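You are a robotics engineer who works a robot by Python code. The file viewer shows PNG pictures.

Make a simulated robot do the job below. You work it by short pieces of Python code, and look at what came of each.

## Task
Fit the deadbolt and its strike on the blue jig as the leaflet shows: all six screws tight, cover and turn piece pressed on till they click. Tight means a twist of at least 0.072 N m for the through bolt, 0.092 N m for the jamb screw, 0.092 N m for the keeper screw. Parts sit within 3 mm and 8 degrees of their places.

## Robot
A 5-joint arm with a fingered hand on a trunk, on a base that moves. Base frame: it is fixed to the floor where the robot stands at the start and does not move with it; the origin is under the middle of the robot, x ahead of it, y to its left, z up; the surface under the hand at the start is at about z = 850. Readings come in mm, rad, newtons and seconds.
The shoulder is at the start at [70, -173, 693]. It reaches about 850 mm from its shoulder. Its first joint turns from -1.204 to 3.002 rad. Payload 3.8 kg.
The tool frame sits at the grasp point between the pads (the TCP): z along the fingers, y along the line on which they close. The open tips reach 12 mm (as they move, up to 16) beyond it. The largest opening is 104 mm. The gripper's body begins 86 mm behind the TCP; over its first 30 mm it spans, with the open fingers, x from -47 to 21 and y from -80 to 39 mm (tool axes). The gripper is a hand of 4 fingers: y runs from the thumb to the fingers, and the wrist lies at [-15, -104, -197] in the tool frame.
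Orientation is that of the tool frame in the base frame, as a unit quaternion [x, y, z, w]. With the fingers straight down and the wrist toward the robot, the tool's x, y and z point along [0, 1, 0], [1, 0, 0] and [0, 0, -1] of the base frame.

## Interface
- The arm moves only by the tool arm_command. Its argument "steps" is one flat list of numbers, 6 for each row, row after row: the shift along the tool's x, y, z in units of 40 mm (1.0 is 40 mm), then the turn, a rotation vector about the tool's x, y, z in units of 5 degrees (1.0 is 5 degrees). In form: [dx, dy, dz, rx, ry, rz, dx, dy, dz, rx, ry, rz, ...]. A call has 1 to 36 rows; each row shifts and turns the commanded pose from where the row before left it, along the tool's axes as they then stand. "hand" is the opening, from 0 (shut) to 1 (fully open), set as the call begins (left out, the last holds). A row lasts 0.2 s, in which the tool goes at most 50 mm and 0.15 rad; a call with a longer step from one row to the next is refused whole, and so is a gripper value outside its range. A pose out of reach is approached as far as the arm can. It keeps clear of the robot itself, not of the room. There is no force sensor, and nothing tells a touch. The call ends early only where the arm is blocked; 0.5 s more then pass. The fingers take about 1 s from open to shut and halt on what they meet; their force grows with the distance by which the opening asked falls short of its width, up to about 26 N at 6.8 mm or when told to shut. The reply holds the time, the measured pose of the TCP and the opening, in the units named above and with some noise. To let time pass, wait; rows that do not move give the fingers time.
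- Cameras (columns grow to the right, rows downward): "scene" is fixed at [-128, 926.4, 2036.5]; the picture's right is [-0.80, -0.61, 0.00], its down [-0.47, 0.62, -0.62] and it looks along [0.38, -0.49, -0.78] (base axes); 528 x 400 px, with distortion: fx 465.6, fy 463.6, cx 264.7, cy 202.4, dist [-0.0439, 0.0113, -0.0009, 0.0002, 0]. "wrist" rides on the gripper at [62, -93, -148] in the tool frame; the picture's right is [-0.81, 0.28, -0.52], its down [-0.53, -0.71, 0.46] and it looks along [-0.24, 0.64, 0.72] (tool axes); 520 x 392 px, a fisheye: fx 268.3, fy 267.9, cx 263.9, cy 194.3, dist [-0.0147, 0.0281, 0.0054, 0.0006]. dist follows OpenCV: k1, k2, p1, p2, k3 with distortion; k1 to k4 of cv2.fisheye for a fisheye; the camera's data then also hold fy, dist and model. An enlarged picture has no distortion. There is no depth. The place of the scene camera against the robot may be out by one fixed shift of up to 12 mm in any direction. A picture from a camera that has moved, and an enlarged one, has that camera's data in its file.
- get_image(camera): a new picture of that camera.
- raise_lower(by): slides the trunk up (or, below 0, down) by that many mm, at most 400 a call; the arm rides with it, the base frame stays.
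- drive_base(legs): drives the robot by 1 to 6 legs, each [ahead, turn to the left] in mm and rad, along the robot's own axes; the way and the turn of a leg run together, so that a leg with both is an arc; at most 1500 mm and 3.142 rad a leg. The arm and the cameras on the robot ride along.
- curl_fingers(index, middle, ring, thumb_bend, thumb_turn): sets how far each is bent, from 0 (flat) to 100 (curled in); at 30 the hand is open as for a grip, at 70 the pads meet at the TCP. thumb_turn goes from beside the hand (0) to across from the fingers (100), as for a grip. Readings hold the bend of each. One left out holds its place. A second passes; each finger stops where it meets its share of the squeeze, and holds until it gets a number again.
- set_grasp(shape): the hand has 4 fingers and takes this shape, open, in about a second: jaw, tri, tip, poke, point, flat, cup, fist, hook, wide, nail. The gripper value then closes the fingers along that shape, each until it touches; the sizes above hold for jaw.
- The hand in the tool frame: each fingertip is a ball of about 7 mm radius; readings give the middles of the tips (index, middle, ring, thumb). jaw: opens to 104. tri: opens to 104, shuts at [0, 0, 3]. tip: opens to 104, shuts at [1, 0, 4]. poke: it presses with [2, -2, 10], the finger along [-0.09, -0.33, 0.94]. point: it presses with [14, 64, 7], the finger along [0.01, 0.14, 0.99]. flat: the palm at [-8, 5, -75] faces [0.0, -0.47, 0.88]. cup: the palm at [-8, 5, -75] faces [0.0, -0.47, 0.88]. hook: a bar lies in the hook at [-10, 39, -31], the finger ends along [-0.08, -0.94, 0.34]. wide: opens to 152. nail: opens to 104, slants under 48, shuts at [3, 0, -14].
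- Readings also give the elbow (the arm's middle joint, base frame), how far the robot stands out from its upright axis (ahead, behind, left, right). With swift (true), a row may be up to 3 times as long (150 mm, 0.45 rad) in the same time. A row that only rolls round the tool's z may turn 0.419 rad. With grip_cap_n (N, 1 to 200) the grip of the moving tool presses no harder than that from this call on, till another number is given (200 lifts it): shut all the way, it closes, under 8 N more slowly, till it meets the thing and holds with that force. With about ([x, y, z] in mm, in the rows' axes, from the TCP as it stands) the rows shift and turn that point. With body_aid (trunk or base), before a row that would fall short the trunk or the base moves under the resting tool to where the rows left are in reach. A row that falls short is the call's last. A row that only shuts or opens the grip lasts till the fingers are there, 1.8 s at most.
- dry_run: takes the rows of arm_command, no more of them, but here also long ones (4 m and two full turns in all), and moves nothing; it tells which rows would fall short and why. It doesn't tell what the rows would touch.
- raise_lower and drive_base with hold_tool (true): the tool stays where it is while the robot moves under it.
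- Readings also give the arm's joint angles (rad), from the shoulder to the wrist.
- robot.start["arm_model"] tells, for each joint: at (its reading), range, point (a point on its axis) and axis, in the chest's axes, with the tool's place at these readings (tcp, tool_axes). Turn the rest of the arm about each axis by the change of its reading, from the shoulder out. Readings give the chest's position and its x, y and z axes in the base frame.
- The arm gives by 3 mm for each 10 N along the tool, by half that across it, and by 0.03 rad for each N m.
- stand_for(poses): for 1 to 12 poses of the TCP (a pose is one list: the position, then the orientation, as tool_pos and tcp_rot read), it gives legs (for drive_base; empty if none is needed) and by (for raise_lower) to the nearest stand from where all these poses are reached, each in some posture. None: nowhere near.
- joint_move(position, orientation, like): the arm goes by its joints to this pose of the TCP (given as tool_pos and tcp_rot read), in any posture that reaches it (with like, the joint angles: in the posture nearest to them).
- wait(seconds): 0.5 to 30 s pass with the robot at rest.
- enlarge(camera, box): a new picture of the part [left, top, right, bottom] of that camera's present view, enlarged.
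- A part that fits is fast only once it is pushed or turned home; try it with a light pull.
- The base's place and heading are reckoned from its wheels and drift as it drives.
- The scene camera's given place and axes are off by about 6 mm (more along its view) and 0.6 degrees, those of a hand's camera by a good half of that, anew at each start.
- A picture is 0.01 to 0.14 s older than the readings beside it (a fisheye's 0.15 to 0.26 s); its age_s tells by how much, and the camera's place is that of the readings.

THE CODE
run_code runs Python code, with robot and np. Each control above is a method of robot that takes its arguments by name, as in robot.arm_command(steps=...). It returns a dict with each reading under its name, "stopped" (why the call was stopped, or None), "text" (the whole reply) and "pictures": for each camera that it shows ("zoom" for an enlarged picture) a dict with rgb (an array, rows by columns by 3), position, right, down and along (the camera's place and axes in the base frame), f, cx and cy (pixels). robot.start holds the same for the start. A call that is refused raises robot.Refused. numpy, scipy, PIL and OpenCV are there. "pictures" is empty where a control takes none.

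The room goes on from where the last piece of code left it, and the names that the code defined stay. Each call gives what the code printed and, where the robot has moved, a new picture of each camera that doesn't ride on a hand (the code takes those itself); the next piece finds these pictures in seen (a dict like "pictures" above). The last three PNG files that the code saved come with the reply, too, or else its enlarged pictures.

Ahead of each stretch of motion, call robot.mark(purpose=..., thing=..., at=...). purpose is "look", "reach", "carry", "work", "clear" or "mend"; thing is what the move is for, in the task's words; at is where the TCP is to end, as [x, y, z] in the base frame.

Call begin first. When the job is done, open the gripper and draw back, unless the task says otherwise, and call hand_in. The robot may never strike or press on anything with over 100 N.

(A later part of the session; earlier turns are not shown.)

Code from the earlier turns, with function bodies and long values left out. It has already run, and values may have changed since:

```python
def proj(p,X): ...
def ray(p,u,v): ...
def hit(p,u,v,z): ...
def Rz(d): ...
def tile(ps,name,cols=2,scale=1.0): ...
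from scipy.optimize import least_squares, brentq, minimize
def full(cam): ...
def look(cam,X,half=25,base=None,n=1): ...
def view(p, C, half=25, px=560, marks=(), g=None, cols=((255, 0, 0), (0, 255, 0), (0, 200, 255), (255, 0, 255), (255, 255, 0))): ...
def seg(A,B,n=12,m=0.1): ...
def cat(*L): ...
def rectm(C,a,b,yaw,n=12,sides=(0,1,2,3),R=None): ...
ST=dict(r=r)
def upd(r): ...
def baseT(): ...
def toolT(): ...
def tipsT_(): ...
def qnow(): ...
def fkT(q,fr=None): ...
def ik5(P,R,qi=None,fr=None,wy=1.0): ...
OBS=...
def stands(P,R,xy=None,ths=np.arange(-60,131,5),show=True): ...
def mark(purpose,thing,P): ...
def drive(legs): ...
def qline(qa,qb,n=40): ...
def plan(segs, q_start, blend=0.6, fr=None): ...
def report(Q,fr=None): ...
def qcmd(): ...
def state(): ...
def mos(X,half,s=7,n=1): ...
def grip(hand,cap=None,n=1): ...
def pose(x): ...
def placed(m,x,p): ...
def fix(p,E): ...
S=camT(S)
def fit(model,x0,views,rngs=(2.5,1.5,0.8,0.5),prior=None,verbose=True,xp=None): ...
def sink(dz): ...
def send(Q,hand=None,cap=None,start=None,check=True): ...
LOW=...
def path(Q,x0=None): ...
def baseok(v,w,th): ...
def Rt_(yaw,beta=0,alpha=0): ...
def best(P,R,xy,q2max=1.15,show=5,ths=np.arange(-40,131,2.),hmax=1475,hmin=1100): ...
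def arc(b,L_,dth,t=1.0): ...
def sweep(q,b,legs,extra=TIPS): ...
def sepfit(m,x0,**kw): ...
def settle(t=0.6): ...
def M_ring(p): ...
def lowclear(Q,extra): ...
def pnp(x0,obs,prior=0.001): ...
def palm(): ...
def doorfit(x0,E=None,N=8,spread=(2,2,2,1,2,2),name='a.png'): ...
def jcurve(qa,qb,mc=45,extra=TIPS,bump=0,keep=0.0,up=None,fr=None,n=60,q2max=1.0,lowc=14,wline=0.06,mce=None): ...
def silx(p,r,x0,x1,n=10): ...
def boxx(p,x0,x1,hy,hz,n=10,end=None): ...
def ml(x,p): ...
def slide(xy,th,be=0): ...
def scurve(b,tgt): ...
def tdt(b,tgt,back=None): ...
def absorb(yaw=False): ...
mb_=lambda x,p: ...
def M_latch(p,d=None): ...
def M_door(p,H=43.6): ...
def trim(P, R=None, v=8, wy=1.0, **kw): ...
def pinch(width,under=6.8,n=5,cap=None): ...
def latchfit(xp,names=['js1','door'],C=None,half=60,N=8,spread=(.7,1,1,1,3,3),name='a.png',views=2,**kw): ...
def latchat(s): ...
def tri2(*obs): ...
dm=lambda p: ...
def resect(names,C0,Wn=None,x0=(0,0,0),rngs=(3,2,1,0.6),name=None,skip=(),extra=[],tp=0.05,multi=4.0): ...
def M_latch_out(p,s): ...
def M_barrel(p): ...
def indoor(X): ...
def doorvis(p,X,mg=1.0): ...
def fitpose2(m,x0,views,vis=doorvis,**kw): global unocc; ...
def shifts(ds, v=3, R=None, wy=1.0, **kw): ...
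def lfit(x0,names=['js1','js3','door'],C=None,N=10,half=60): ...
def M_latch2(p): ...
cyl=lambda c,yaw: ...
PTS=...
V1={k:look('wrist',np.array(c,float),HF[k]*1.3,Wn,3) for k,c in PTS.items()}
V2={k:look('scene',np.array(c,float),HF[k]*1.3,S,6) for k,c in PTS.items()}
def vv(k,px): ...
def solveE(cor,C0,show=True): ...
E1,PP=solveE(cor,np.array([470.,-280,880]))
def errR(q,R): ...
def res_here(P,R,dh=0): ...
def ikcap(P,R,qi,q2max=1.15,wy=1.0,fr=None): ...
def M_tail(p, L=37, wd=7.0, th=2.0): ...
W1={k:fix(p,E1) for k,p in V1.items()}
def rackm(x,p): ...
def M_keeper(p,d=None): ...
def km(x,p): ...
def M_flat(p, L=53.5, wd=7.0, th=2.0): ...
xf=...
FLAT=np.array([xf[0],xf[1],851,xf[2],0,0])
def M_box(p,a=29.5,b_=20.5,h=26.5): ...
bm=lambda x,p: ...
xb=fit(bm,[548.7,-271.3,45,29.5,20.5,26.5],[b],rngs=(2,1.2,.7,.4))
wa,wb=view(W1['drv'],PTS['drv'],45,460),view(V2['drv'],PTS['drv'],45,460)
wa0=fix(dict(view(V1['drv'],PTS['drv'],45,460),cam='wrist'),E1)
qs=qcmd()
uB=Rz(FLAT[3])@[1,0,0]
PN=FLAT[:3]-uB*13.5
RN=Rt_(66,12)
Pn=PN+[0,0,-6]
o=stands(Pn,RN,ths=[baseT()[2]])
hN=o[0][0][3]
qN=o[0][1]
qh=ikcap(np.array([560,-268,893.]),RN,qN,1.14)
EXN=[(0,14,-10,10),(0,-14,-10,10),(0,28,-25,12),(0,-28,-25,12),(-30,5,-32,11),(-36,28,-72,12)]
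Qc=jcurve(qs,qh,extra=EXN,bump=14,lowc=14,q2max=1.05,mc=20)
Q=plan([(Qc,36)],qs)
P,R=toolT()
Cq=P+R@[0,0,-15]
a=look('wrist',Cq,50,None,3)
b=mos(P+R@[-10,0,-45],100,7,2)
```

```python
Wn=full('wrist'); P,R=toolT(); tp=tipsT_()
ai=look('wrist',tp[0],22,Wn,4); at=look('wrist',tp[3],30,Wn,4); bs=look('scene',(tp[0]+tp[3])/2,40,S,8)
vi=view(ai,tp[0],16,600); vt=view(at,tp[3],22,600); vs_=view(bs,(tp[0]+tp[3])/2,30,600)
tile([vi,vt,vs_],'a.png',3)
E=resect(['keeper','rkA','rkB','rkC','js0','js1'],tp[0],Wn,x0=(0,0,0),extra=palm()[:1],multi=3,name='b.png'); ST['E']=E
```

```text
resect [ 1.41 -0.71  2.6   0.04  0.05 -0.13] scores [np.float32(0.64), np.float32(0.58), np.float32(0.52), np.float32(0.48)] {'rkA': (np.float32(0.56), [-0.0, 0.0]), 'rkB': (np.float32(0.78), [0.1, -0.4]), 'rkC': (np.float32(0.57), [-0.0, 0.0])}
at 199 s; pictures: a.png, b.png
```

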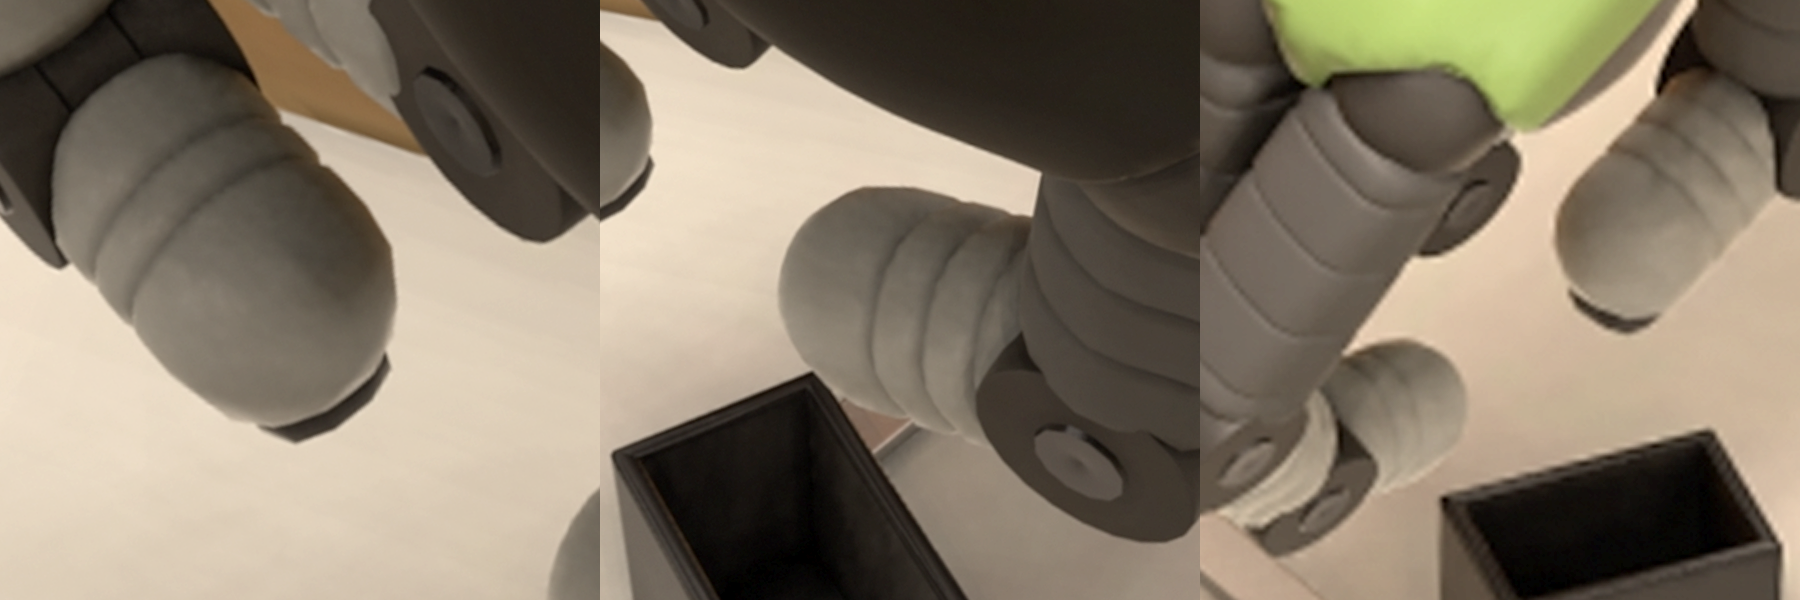

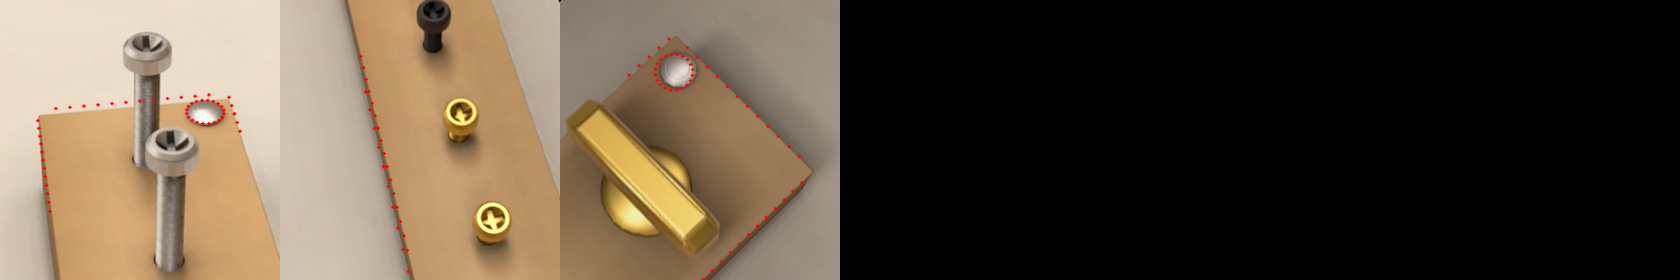

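```python
def toolhit(p,uv,x):
    P,R=toolT(); o=R.T@(p['position']-P); d=R.T@ray(p,*uv); return o+d*(x-o[0])/d[0]
bc=toolhit(vi,(272,297),2.5); print('ball',bc,'nail',toolhit(vi,(338,422),2.5)-bc)
absorb()
BN=np.array([2.5,-0.5,-14.1]); NAIL=BN+[0,0,7.6]
RN=Rt_(65,12); Pn=np.array([PN[0],PN[1],850.])-RN@NAIL
o=stands(Pn,RN,ths=[baseT()[2]]); hN=o[0][0][3]; qN=o[0][1]; dh=baseT()[3]-hN; print('dh',dh,fkT(qN)[0])
qs=ik5(*ST['cmd'],qnow()); Q=plan([(qline(qs,qN,12),14)],qs); report(Q)
send(Q); sink(dh-6); settle(0.6)
Cq=np.array([PN[0],PN[1],853.]); Wn=full('wrist')
E=resect(['rkA','rkB','rkC','js0','js1'],Cq,Wn,x0=(0,0,0),extra=palm()[:1],multi=2); ST['E']=E
a=fix(look('wrist',Cq,45,Wn,3),E); b=look('scene',Cq,45,S,5); tp=tipsT_()-E[1][:3]; P,R=toolT(); P=P-E[1][:3]; print('nail mid',P+R@NAIL,'want',PN)
tile([view(p,Cq,36,850,marks=[placed(M_flat,FLAT,p)[0],tp[[0,3]],[P+R@NAIL]]) for p in (a,b)],'a.png',2)
```

```text
ball [  2.5    18.265 -11.66 ] nail [-0.    -3.564  7.989]
th  66.3 h  1414 q [-0.8   1.01  1.33  0.03  0.9 ] sens [ 0.14  0.1  -0.18] (7, 'stand') los 27
dh 41.01017182501937 [ 583.233 -271.043  885.046]
rows 3 clear (7, 'tab') end [ 583.2 -271.   885. ] [64.99 10.78 -5.02] [-0.8   1.01  1.33  0.03  0.9 ]
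t 200.3 tool [ 582.99 -270.73  883.69] ypr [64.89 10.52 -4.89] gap 17.9 base [ -23.83 -238.74   66.3  1455.29]
t 201.3 tool [ 582.81 -271.61  849.39] ypr [64.89 10.52 -4.89] gap 17.9 base [ -23.6  -238.58   66.3  1419.79]
resect [ 0.54  0.02 -0.29 -0.   -0.01 -0.29] scores [np.float32(0.48), np.float32(0.48), np.float32(0.47), np.float32(0.44)] {'rkA': (np.float32(0.61), [0.0, 0.0]), 'rkB': (np.float32(0.35), [-0.0, 0.0]), 'rkC': (np.float32(0.46), [0.0, -0.0])}
nail mid [ 578.723 -270.612  855.335] want [ 579.73  -269.968  851.   ]
at 202 s; pictures: scene, a.png
```

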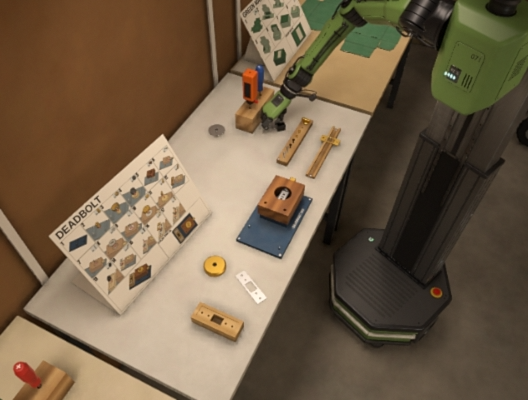

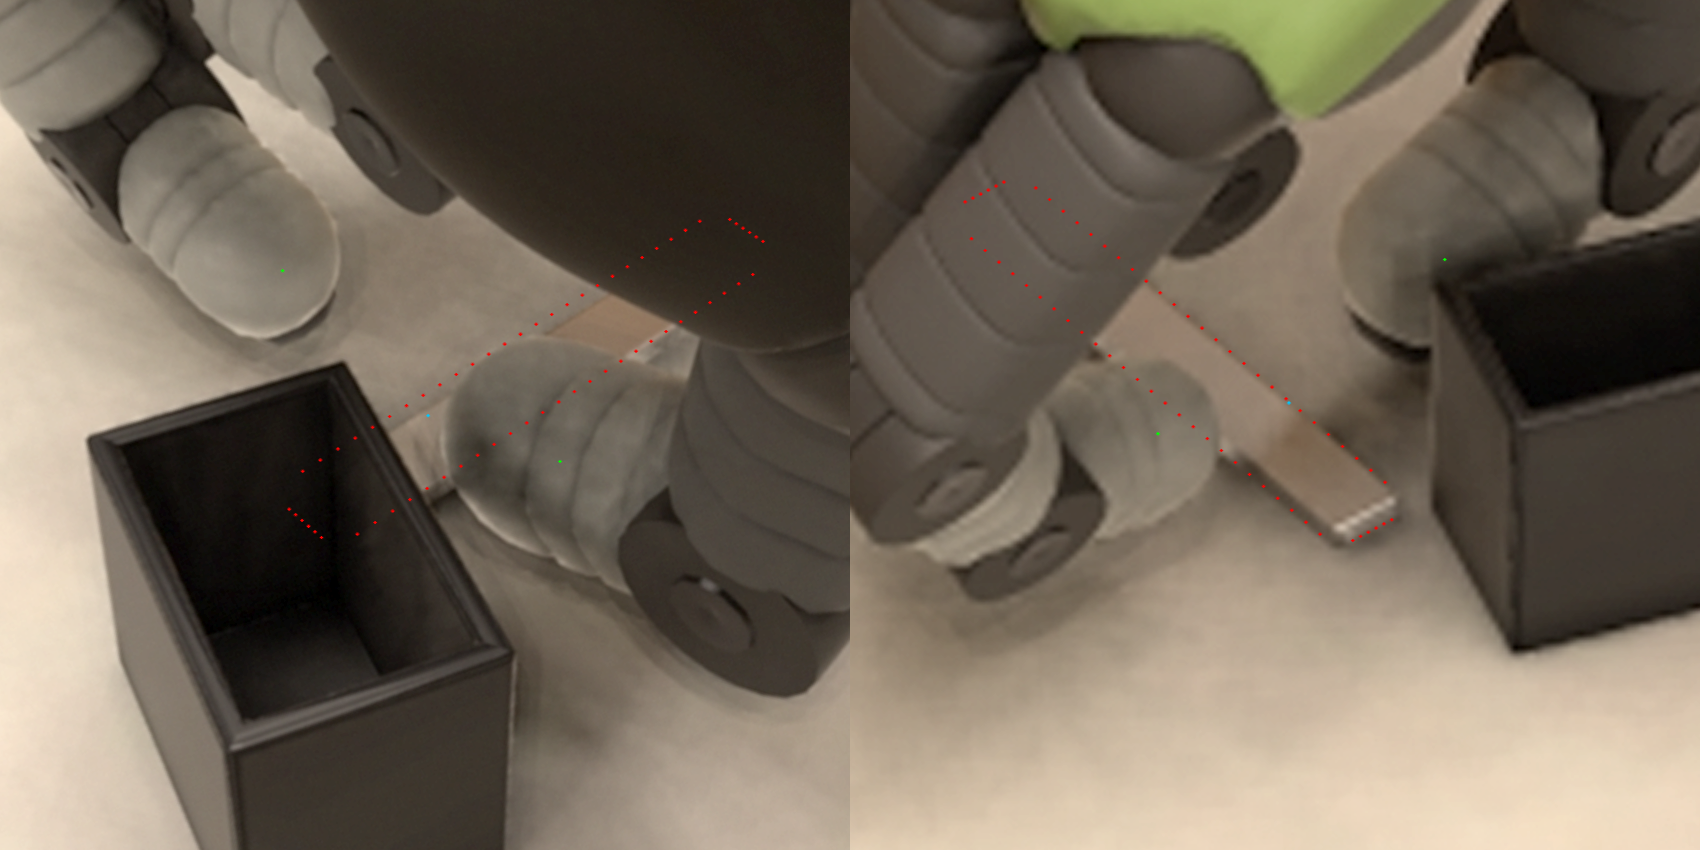

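```python
va,vb=[view(p,Cq,36,850) for p in (a,b)]
bi=tri2((va,(264,262)),(vb,(291,437))); btb=tri2((va,(537,433)),(vb,(570,255))); print(bi,btb,(bi[0]+btb[0])/2,tp[[0,3]])
nB=Rz(FLAT[3])@[0,1,0]; print('offsets across',(bi[0]-FLAT[:3])@nB,(btb[0]-FLAT[:3])@nB,'along',(bi[0]-FLAT[:3])@uB,(btb[0]-FLAT[:3])@uB)
```

```text
(array([ 584.762, -253.844,  862.662]), [np.float64(0.3549094742069699), np.float64(0.35490947420703195)]) (array([ 571.497, -282.327,  864.736]), [np.float64(0.24663194521753998), np.float64(0.2466319452176354)]) [ 578.13  -268.085  863.699] [[ 584.21  -255.518  862.297]
 [ 570.316 -284.457  863.239]]
offsets across 16.578153658313475 -14.786575454113615 along -16.736230963411106 -14.870285253010413
at 202 s; pictures: none, as the robot has not moved
```

```python
shifts([(1.0,-0.4,-7.0)],v=3.5,wy=1.0)
grip(0,cap=5,n=6); settle(0.5); print(ST['cmd'][0])
def two(Cq,half,marks=lambda p:[],name='a.png',px=850,E=None):
    E=ST['E'] if E is None else E
    a=fix(look('wrist',Cq+E[1][:3],half*1.3,None,3),E); b=look('scene',Cq,half*1.3,S,5); ST['views']=[a,b]
    vs=[view(p,Cq,half,px,marks=marks(p)) for p in (a,b)]; tile(vs,name,2); return vs
va,vb=two(Cq,30,lambda p:[placed(M_flat,FLAT,p)[0],tipsT_()[[0,3]]])
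```

```text
t 202.8 tool [ 584.71 -271.28  844.29] ypr [64.77 11.26 -4.43] gap 17.9 base [ -23.13 -238.78   66.3  1419.69]
t 205.0 tool [ 583.87 -271.92  843.29] ypr [64.77 11.26 -4.43] gap 0.0 base [ -23.32 -238.74   66.29 1419.69]
[[3.4, 3.1, -14.4], [-8.7, -3.2, -56.4], [-25.2, -5.6, -65.0], [2.1, -9.3, -16.6]] [77.0, 99.0, 100.0, 100.0, 100.0]
[ 584.232 -271.444  843.036]
at 206 s; pictures: scene, a.png
```

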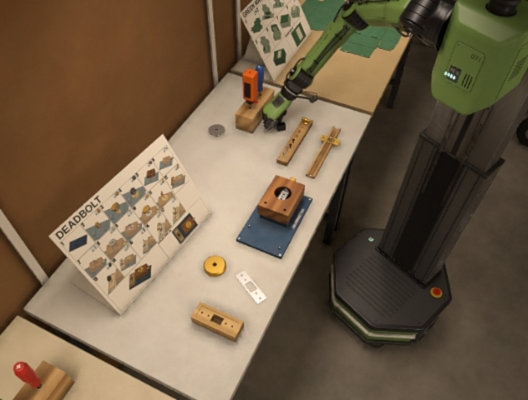

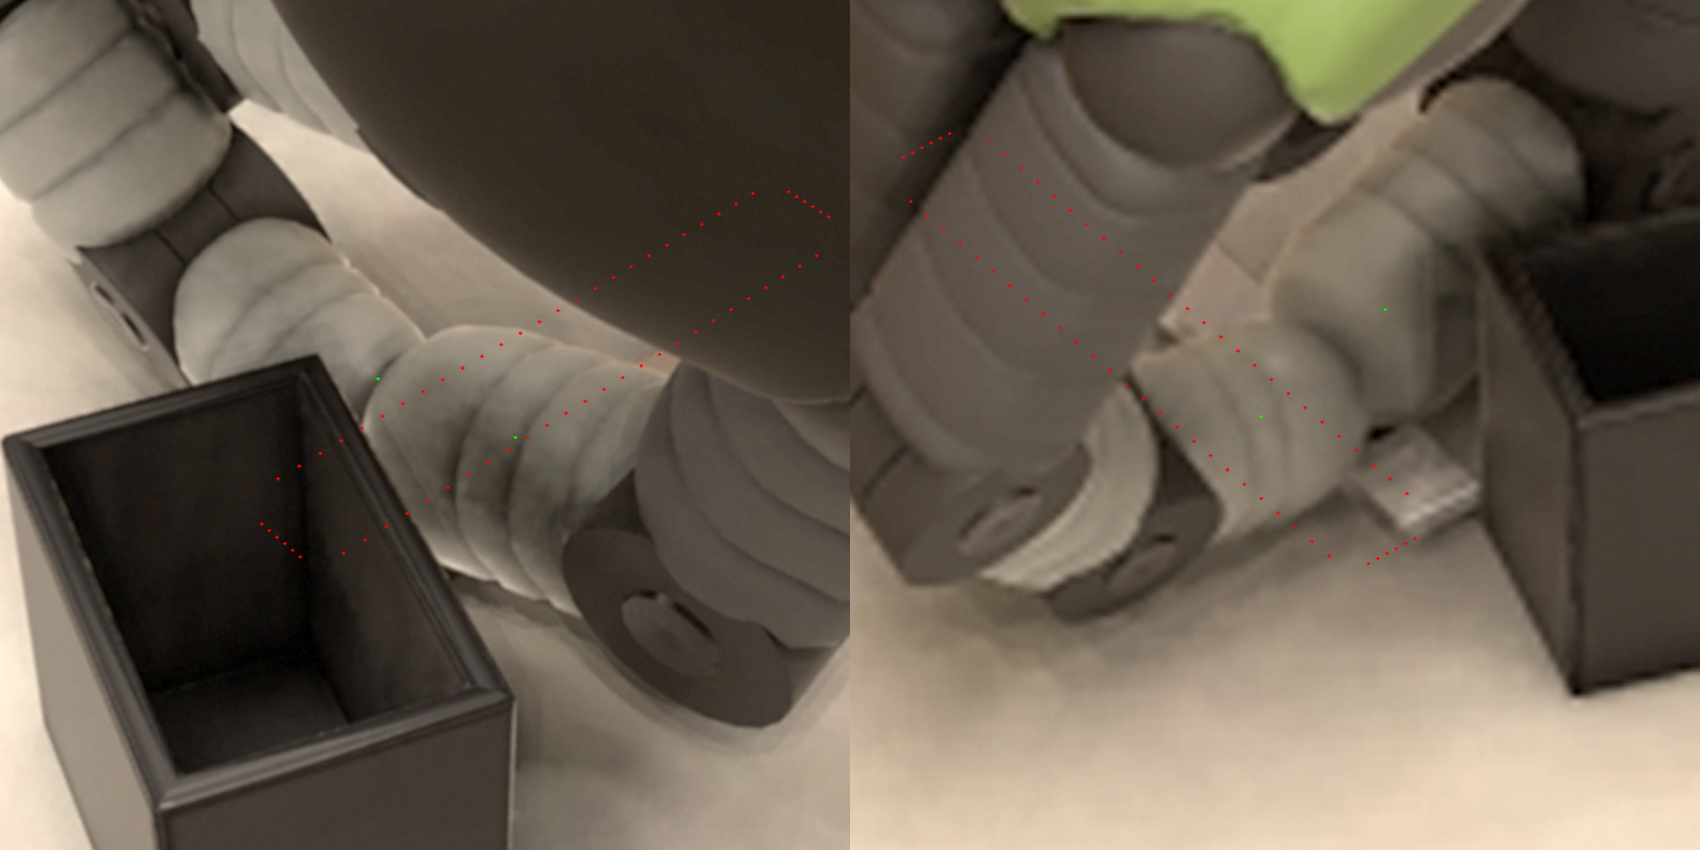

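```python
sink(-12); settle(0.6); print(ST['r']['fingertips'],ST['r']['bend'])
Cq=np.array([583,-274,858.]); va,vb=two(Cq,36,lambda p:[tipsT_()[[0,3]]])
```

```text
t 206.4 tool [ 583.26 -270.89  855.09] ypr [64.89 11.12 -4.49] gap 0.0 base [ -24.24 -240.29   66.3  1430.29]
[[4.4, 3.1, -13.5], [-8.7, -3.2, -56.4], [-24.9, -5.0, -64.5], [3.6, -7.7, -16.6]] [77.0, 99.0, 100.0, 50.0, 100.0]
at 207 s; pictures: scene, a.png
```

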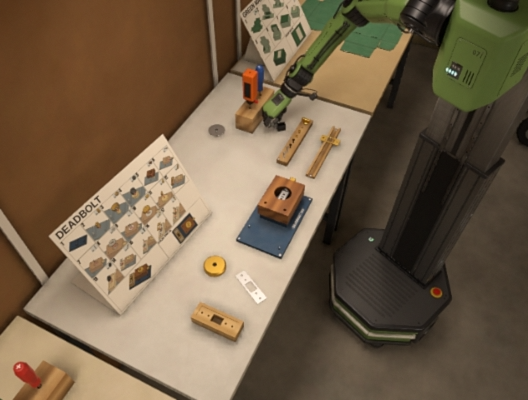

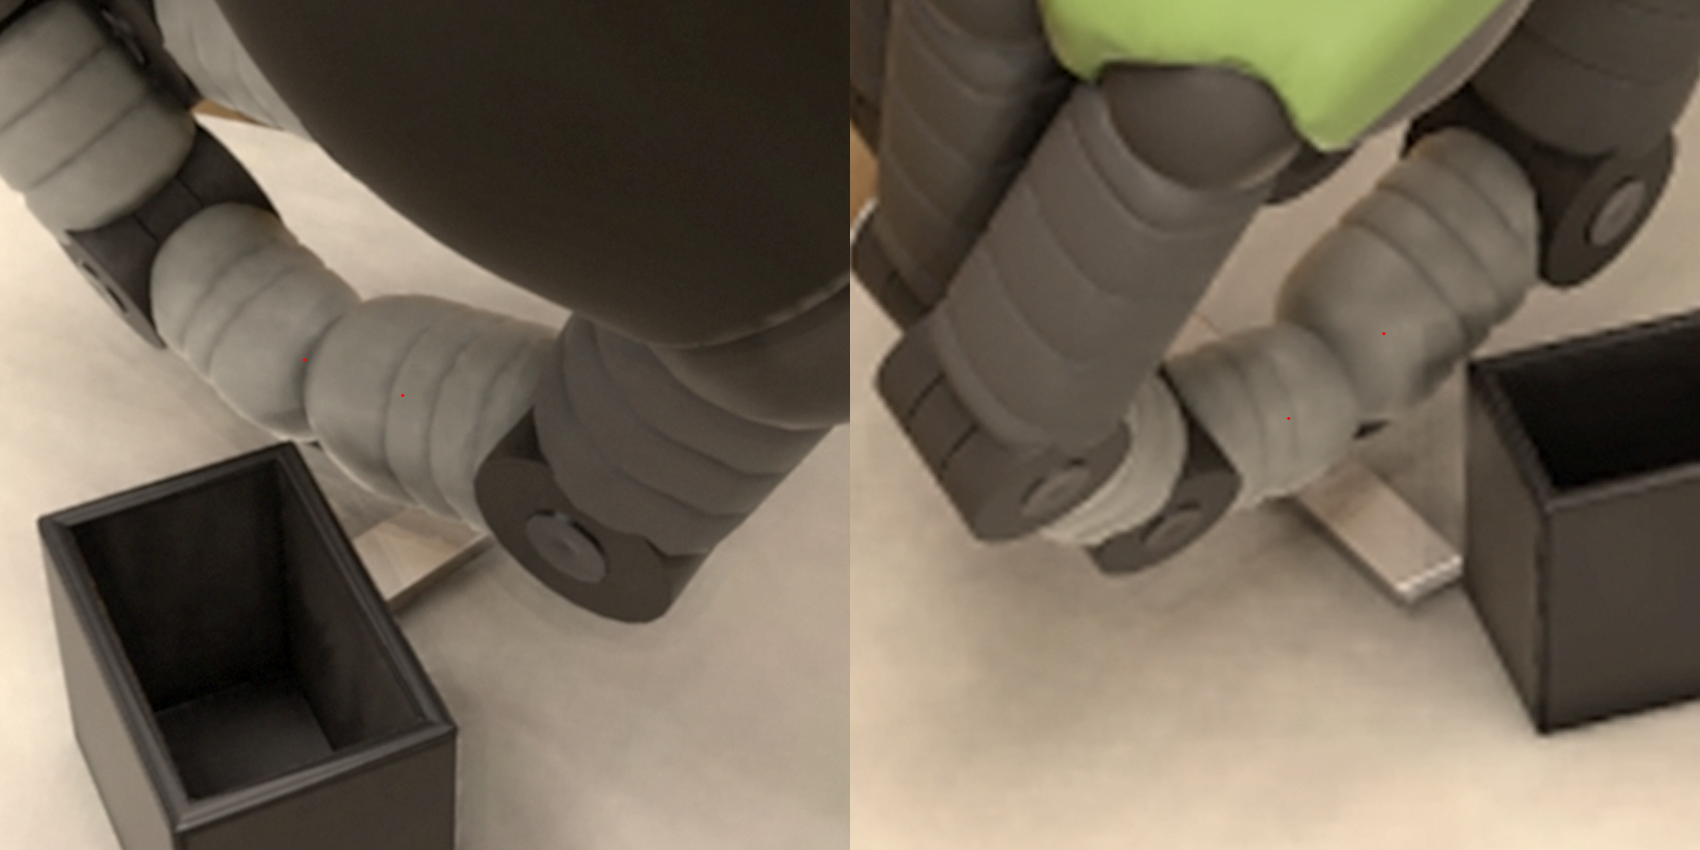

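```python
P,R=toolT(); P=P-ST['E'][1][:3]
def T2(ua,ub): X,d=tri2((va,ua),(vb,ub)); return X.round(1),(R.T@(X-P)).round(1),round(d[0],2)
print('thumbIP',T2((566,545),(768,213))); print('indexDIP',T2((100,290),(328,523)))
print('thumb ball',T2((404,388),(513,337))); print('index ball',T2((290,362),(436,403)))
a,b=ST['views']
x0=FLAT+np.r_[-nB*4,0,0,0]
e1=hit(vb,553,592,852); e2=hit(vb,609,560,852); print(e1,e2, hit(vb,505,458,852),hit(vb,443,500,850), hit(vb,347,317,852),hit(va,490,540,850),hit(va,392,610,850))
```

```text
thumbIP (array([ 559.1, -292.4,  874.9]), array([  7.9, -29. , -21.9]), np.float64(0.39))
indexDIP (array([ 579.7, -247.2,  869.3]), array([  9.7,  20.6, -16. ]), np.float64(0.65))
thumb ball (array([ 575.2, -274.9,  869.8]), array([  2. ,  -6.4, -15.1]), np.float64(0.08))
index ball (array([ 577.4, -264.9,  868.7]), array([  4.4,   3.5, -14.5]), np.float64(0.94))
[ 567.281 -264.963  852.   ] [ 564.522 -270.556  852.   ] [ 577.702 -278.985  852.   ] [ 581.301 -274.031  850.   ] [ 597.281 -290.308  852.   ] [ 579.082 -281.155  850.   ] [ 569.099 -275.692  850.   ]
at 207 s; pictures: none, as the robot has not moved
```

```python
FLAT=np.array([0,0,851,-31.0,0,0.]); uB=Rz(FLAT[3])@[1,0,0]; nB=Rz(FLAT[3])@[0,1,0]; FLAT[:2]=np.array([565.9,-267.8])+27*uB[:2]
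PN=FLAT[:3]-uB*12.5; NAIL=np.array([3.0,-2.0,-6.5])
for yaw,beta,al in ((61,9,-5),(61,8,-6),(63,9,-5)):
    RN=Rt_(yaw,beta,al); Pn=np.array([PN[0],PN[1],847.5])-RN@NAIL; print(Pn); o=stands(Pn,RN,ths=[baseT()[2]])
    print('ring mcp',Pn+RN@[-47,39,-75],'pip',Pn+RN@[-41,15,-30])
P,R=toolT(); print('before',P+R@[-47,39,-75]-[0,0,12],P+R@[-41,15,-30]-[0,0,12], baseT())
```

```text
[ 583.023 -274.944  841.746]
th  66.3 h  1435 q [-0.7   0.9   1.17  0.17  0.85] sens [ 0.14  0.07 -0.16] (5, 'stand') los 34
ring mcp [ 628.603 -263.262  926.25 ] pip [ 620.15  -281.429  878.969]
[ 582.982 -274.796  841.723]
th  66.3 h  1435 q [-0.69  0.9   1.14  0.22  0.86] sens [ 0.14  0.06 -0.16] (5, 'stand') los 36
ring mcp [ 629.117 -264.986  926.164] pip [ 620.382 -282.057  878.527]
[ 583.009 -274.781  841.746]
th  66.3 h  1429 q [-0.72  0.92  1.18  0.2   0.85] sens [ 0.14  0.07 -0.17] (6, 'stand') los 34
ring mcp [ 628.154 -261.515  926.25 ] pip [ 620.34  -279.965  878.969]
before [ 626.766 -249.428  926.793] [ 620.031 -272.202  881.262] [ -24.34  -240.269   66.3   1430.286]
at 207 s; pictures: none, as the robot has not moved
```

```python
RN=Rt_(62.5,9,-5); Pn=np.array([PN[0],PN[1],847.5])-RN@NAIL
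qs=ik5(*ST['cmd'],qnow()); q1=ik5(Pn+[0,0,9],RN,qs); q2=ik5(Pn,RN,q1); print(errR(q2,RN))
Q=np.vstack([[qs],plan([(qline(qs,q1,8),4),(qline(q1,q2,8),4)],qs)])
send(Q,hand=17/104); settle(0.5); print(ST['cmd'][0],ST['r']['fingertips'])
Cq=np.array([578,-275,855.]); va,vb=two(Cq,32,lambda p:[tipsT_()[[0,3]],placed(M_flat,FLAT,p)[0]])
```

```text
[-0.02  0.05  0.02]
t 210.2 tool [ 583.78 -276.49  842.69] ypr [62.7  10.33  0.5 ] gap 16.7 base [ -23.95 -239.84   66.29 1434.29]
[ 583.013 -274.822  841.746] [[3.1, 16.6, -14.4], [-7.7, -2.6, -46.7], [-24.4, -6.7, -54.8], [1.8, -16.2, -15.1]]
at 211 s; pictures: scene, a.png
```

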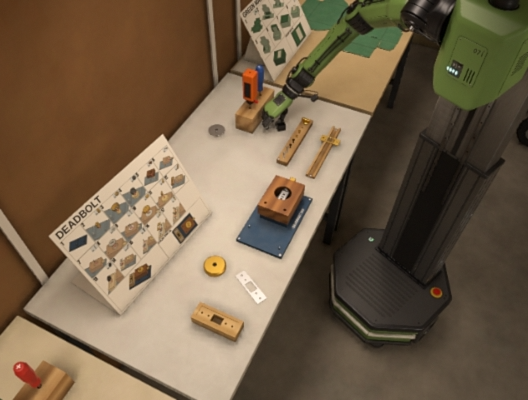

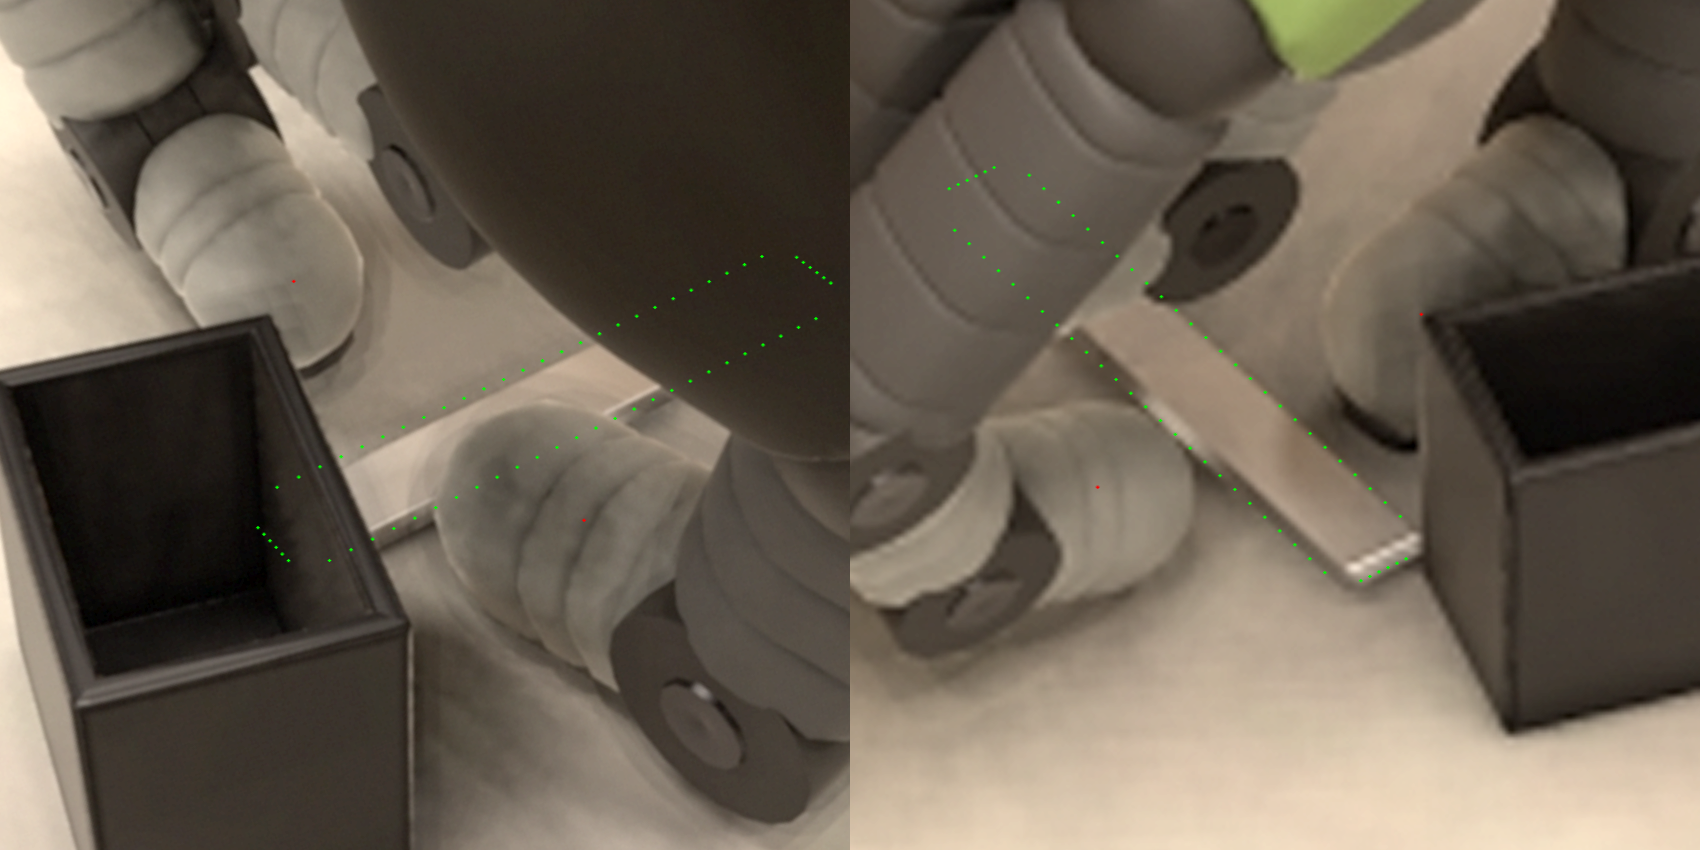

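```python
P,R=toolT(); P=P-ST['E'][1][:3]
print('index',T2((274,278),(256,497)),'thumb',T2((543,507),(562,335)))
print('thumbIP',T2((702,725),(860,170)),'indexDIP',T2((88,175),(137,597)))
print(hit(vb,524,425,850),hit(vb,545,448,850), hit(va,330,365,850)); print([(hit(vb,*u,850)-FLAT[:3])@nB for u in ((524,437),)],(hit(va,332,364,850)-FLAT[:3])@nB)
for i in range(3): settle(0.5); print(toolT()[0].round(2),ST['r']['fingertips'][0],ST['r']['fingertips'][3])
```

```text
index (array([ 585. , -259. ,  858.6]), array([  4.1,  17.4, -14.8]), np.float64(0.18)) thumb (array([ 571.8, -286.9,  856.5]), array([  3.1, -13.5, -15.3]), np.float64(0.05))
thumbIP (array([ 554.1, -305.4,  862.6]), array([  9.2, -37.3, -24.6]), np.float64(1.61)) indexDIP (array([ 587. , -241.6,  862.2]), array([  9.8,  34.1, -17.7]), np.float64(0.09))
[ 573.27  -283.071  850.   ] [ 570.792 -281.29   850.   ] [ 586.452 -262.965  850.   ]
[np.float64(-8.49224244192202)] 14.738416563193615
[ 583.93 -276.22  842.89] [3.1, 16.6, -14.4] [1.8, -16.2, -15.1]
[ 583.84 -276.2   842.99] [3.1, 16.6, -14.4] [1.8, -16.2, -15.1]
[ 583.97 -276.02  842.99] [3.1, 16.6, -14.4] [1.8, -16.9, -15.1]
at 212 s; pictures: scene
```

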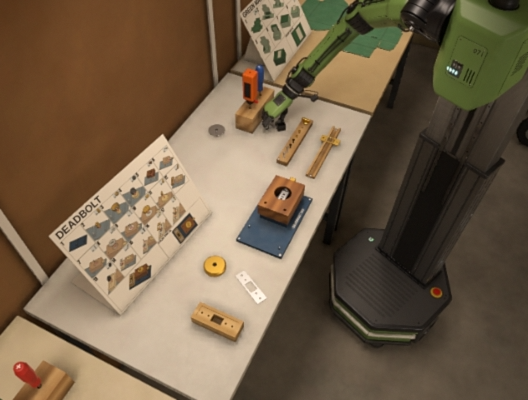

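```python
shifts([(0,0,-1.2)],v=2)
grip(0,cap=5,n=5); settle(0.5)
va,vb=two(Cq,32,lambda p:[tipsT_()[[0,3]]],name='b.png')
sink(-12); settle(0.6); print(ST['r']['fingertips'],ST['r']['bend'])
Cq=np.array([580,-275,860.]); va,vb=two(Cq,36,lambda p:[tipsT_()[[0,3]]])
```

```text
t 212.9 tool [ 583.71 -273.73  841.89] ypr [62.7  10.08  0.11] gap 18.0 base [ -26.79 -239.27   66.29 1429.09]
t 214.6 tool [ 583.81 -275.28  841.09] ypr [62.7  10.04  0.36] gap 4.0 base [ -26.22 -238.98   66.3  1429.19]
[[3.6, 6.6, -14.0], [-7.9, -4.2, -52.9], [-24.8, -6.9, -62.8], [1.3, -11.9, -15.1]] [76.0, 97.0, 99.0, 100.0, 100.0]
t 216.0 tool [ 583.32 -274.67  850.89] ypr [62.7  10.26  0.28] gap 2.0 base [ -24.58 -239.92   66.3  1442.79]
[[4.7, 6.6, -13.3], [-7.8, -3.6, -53.9], [-25.2, -5.3, -63.0], [1.6, -12.5, -15.5]] [75.0, 98.0, 99.0, 50.0, 100.0]
at 217 s; pictures: scene, b.png, a.png
```

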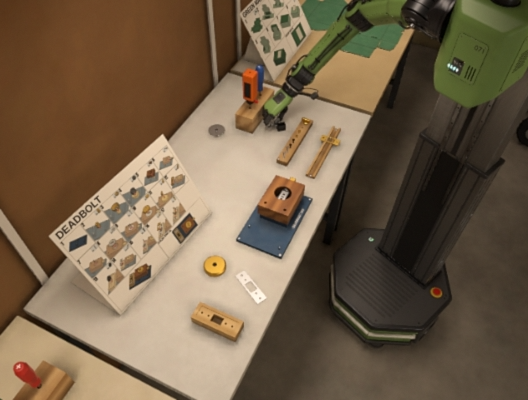

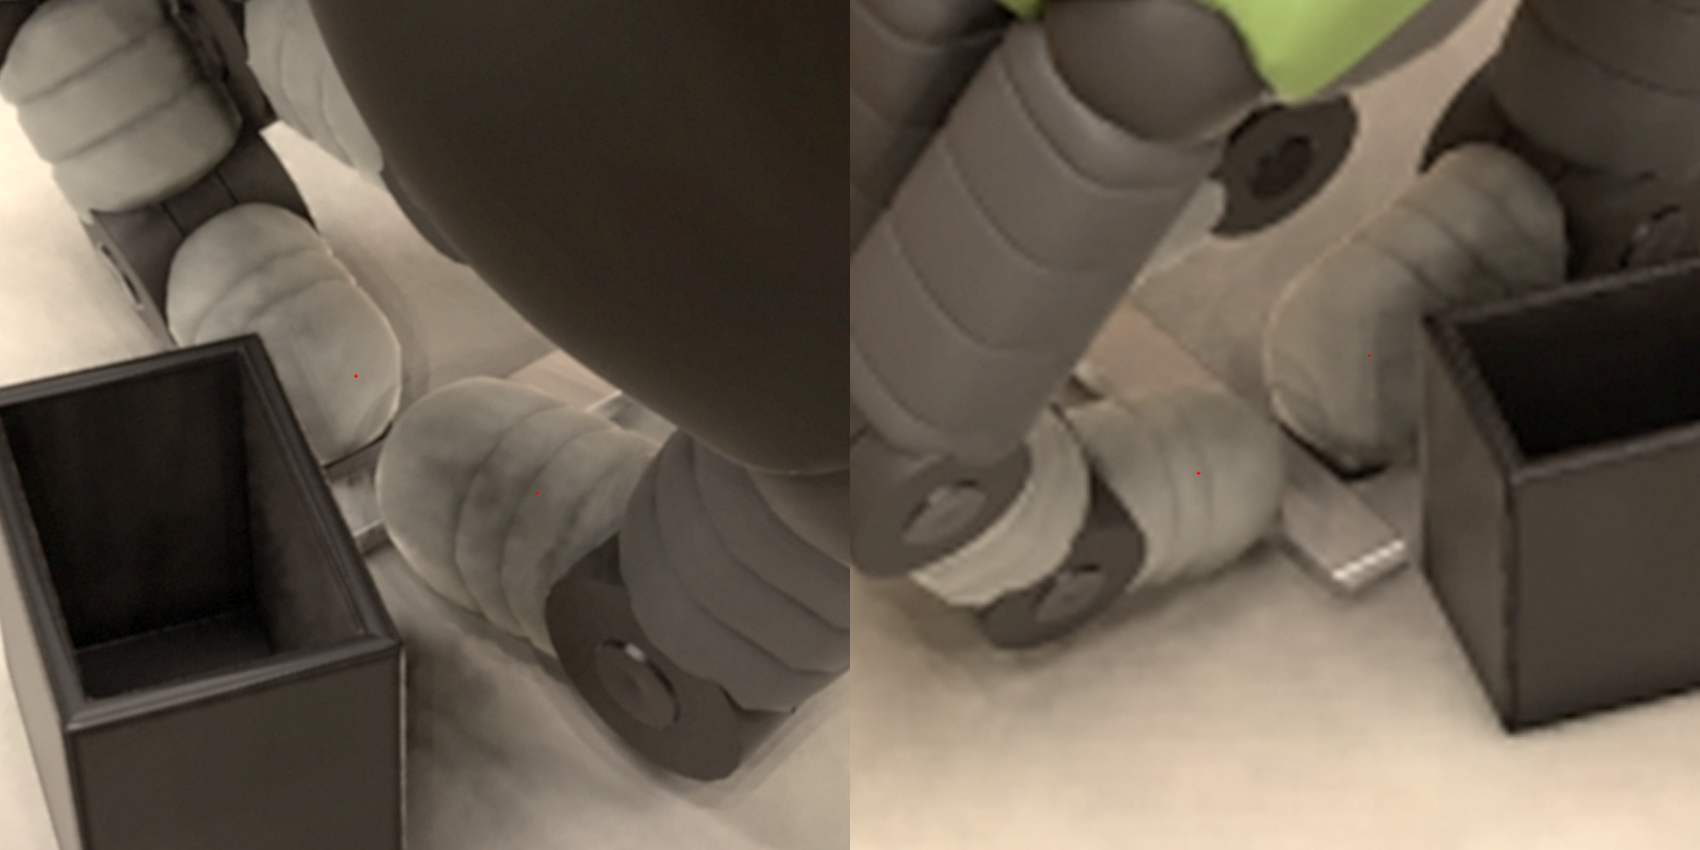

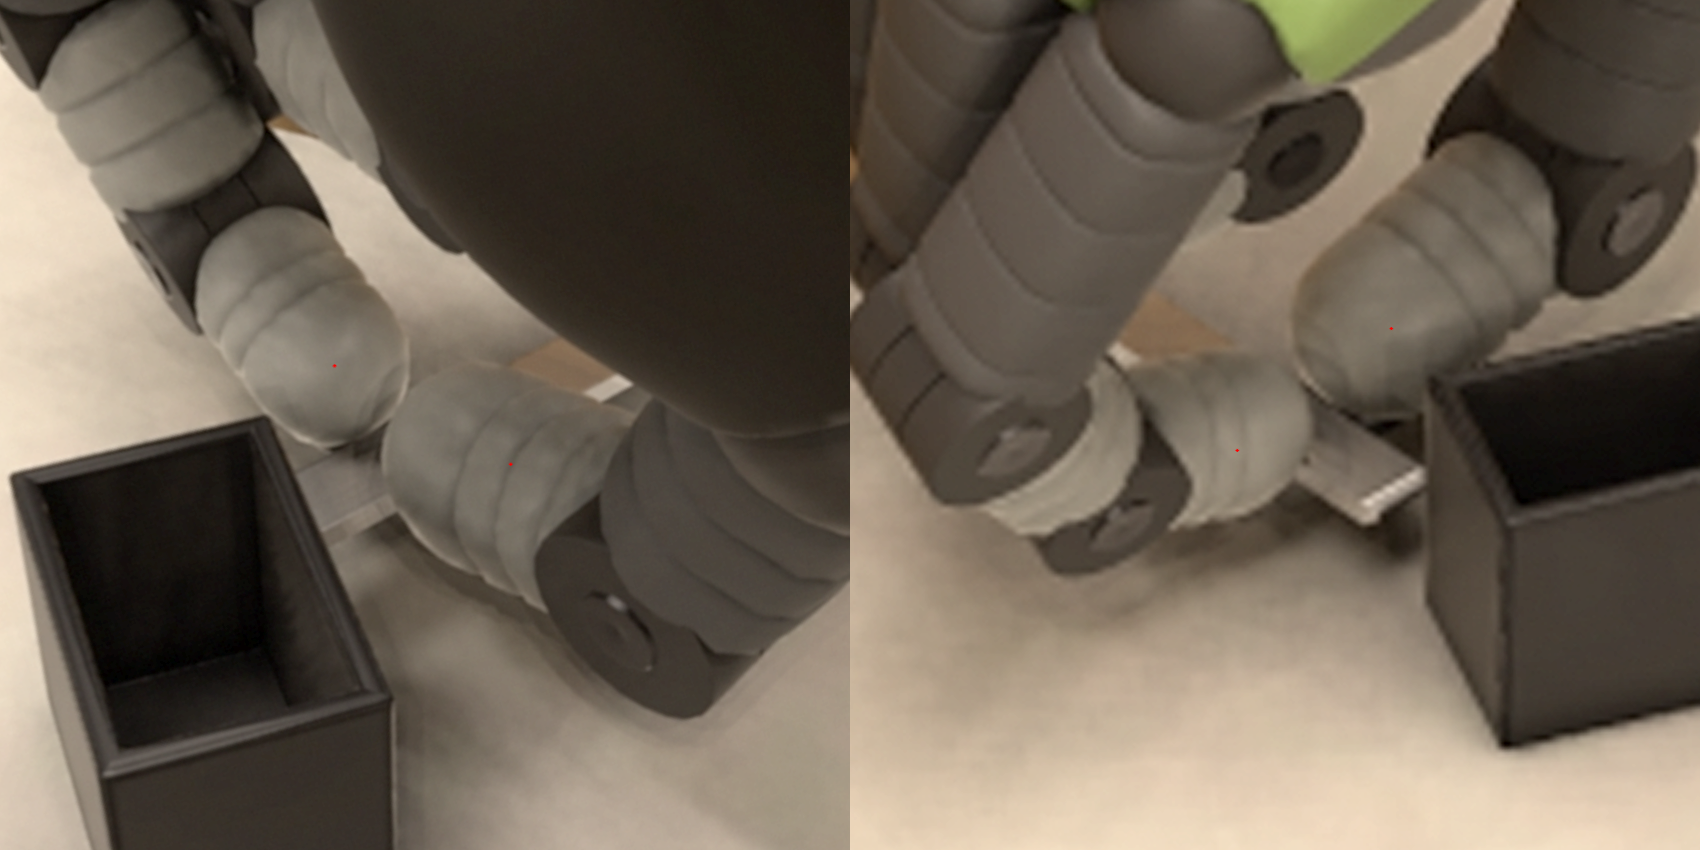

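```python
Cq=np.array([610,-265,925.]); b=mos(Cq,90,7,2); v_=view(b,Cq,80,900,marks=[[[633.5,-255.4,958.8]]]); tile([v_],'a.png',1)
```

```text
at 217 s; pictures: a.png
```

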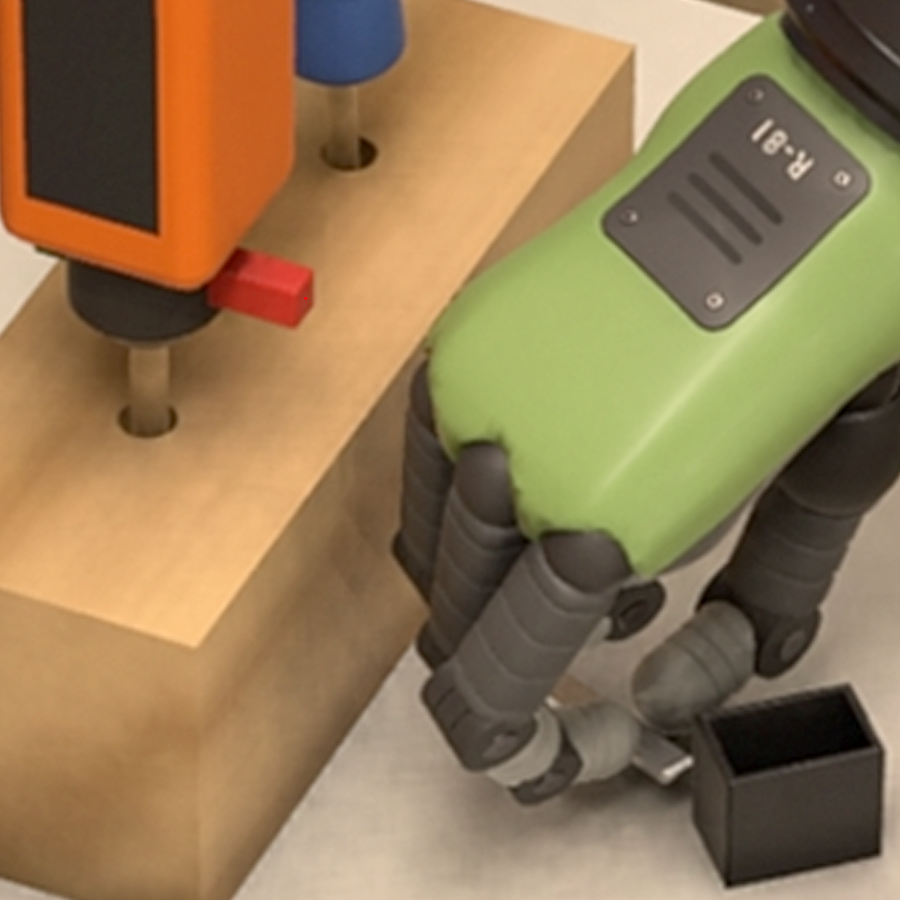

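```python
sink(-26); settle(0.6); print(ST['r']['fingertips'],ST['r']['bend'])
Cq=np.array([585,-278,872.]); va,vb=two(Cq,40,lambda p:[tipsT_()[[0,3]]])
```

```text
t 217.6 tool [ 583.99 -273.89  877.19] ypr [62.7  10.15  0.32] gap 1.3 base [ -23.1  -239.7    66.3  1466.19]
[[4.7, 6.6, -13.3], [-7.8, -3.6, -53.9], [-25.2, -5.3, -63.0], [1.6, -12.5, -15.5]] [75.0, 98.0, 99.0, 50.0, 100.0]
at 218 s; pictures: scene, a.png
```

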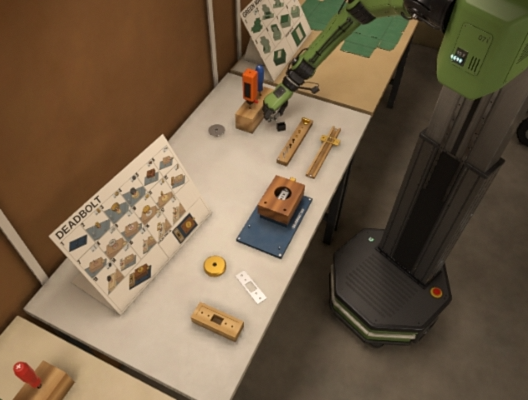

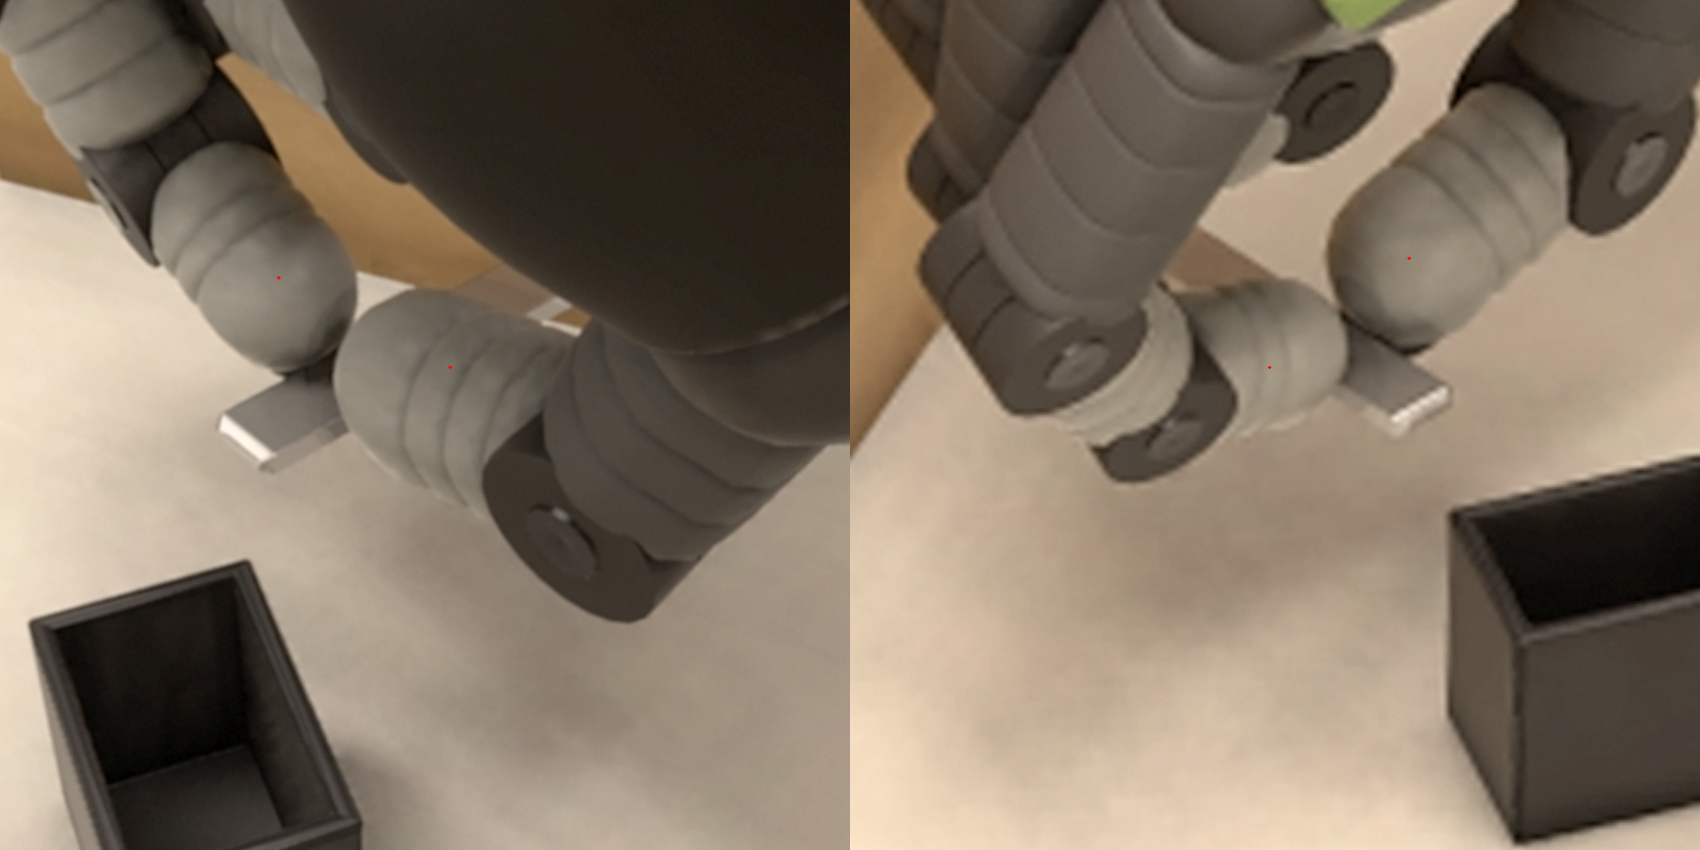

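```python
def linefit(x0,obs,pts=(),prior=(.01,)*6):
    # obs: (view, A, B local line, pixel list); pts: (view, local point, pixel)
    x0=np.array(x0,float)
    def f(x):
        C,R=pose(x); r=[]
        for p,A,B,us in obs:
            u=proj(p,C+np.array([A,B])@R.T); t=u[1]-u[0]; n=np.array([t[1],-t[0]])/np.linalg.norm(t); sc=p['f']/np.linalg.norm(C-p['position'])
            r+=[(np.array(q)-u[0])@n/sc for q in us]
        for p,A,q in pts: r+=list((proj(p,C+R@A)[0]-q)/(p['f']/np.linalg.norm(C-p['position'])))
        return np.r_[r,(x-x0)*prior]
    s=least_squares(f,x0); print('linefit',s.x.round(2),'res',np.abs(s.fun[:-6]).max().round(2)); return s.x
x=linefit([589,-281,884,-29,0,0],[(va,(-27,3.5,1),(27,3.5,1),[(226,415),(505,265)]),(va,(-27,-3.5,1),(27,-3.5,1),[(275,453),(555,298)]),(vb,(-27,-3.5,1),(27,-3.5,1),[(594,379),(345,228)]),(vb,(-27,3.5,1),(27,3.5,1),[(535,417),(495,385)])],[(va,(-26.5,0,.7),(244,440)),(vb,(-26.5,0,.7),(570,404))])
BARX=x; C,Rb=pose(x); P,R=toolT(); P=P-ST['E'][1][:3]; relB=(R.T@(C-P),R.T@Rb); print(relB[0].round(1),relB[1].round(2),'dir',Rb[:,0])
tile([view(p,Cq,40,850,marks=[placed(M_flat,x,p)[0]]) for p in ST['views']],'a.png',2)
```

```text
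linefit [ 589.27 -281.5   883.    -25.19   -0.97    7.24] res 1.2
[-9.5 -3.5 -4.2] [[-0.97  0.05 -0.26]
 [ 0.01  0.99  0.16]
 [ 0.26  0.15 -0.95]] dir [ 0.898 -0.427 -0.107]
at 218 s; pictures: a.png
```

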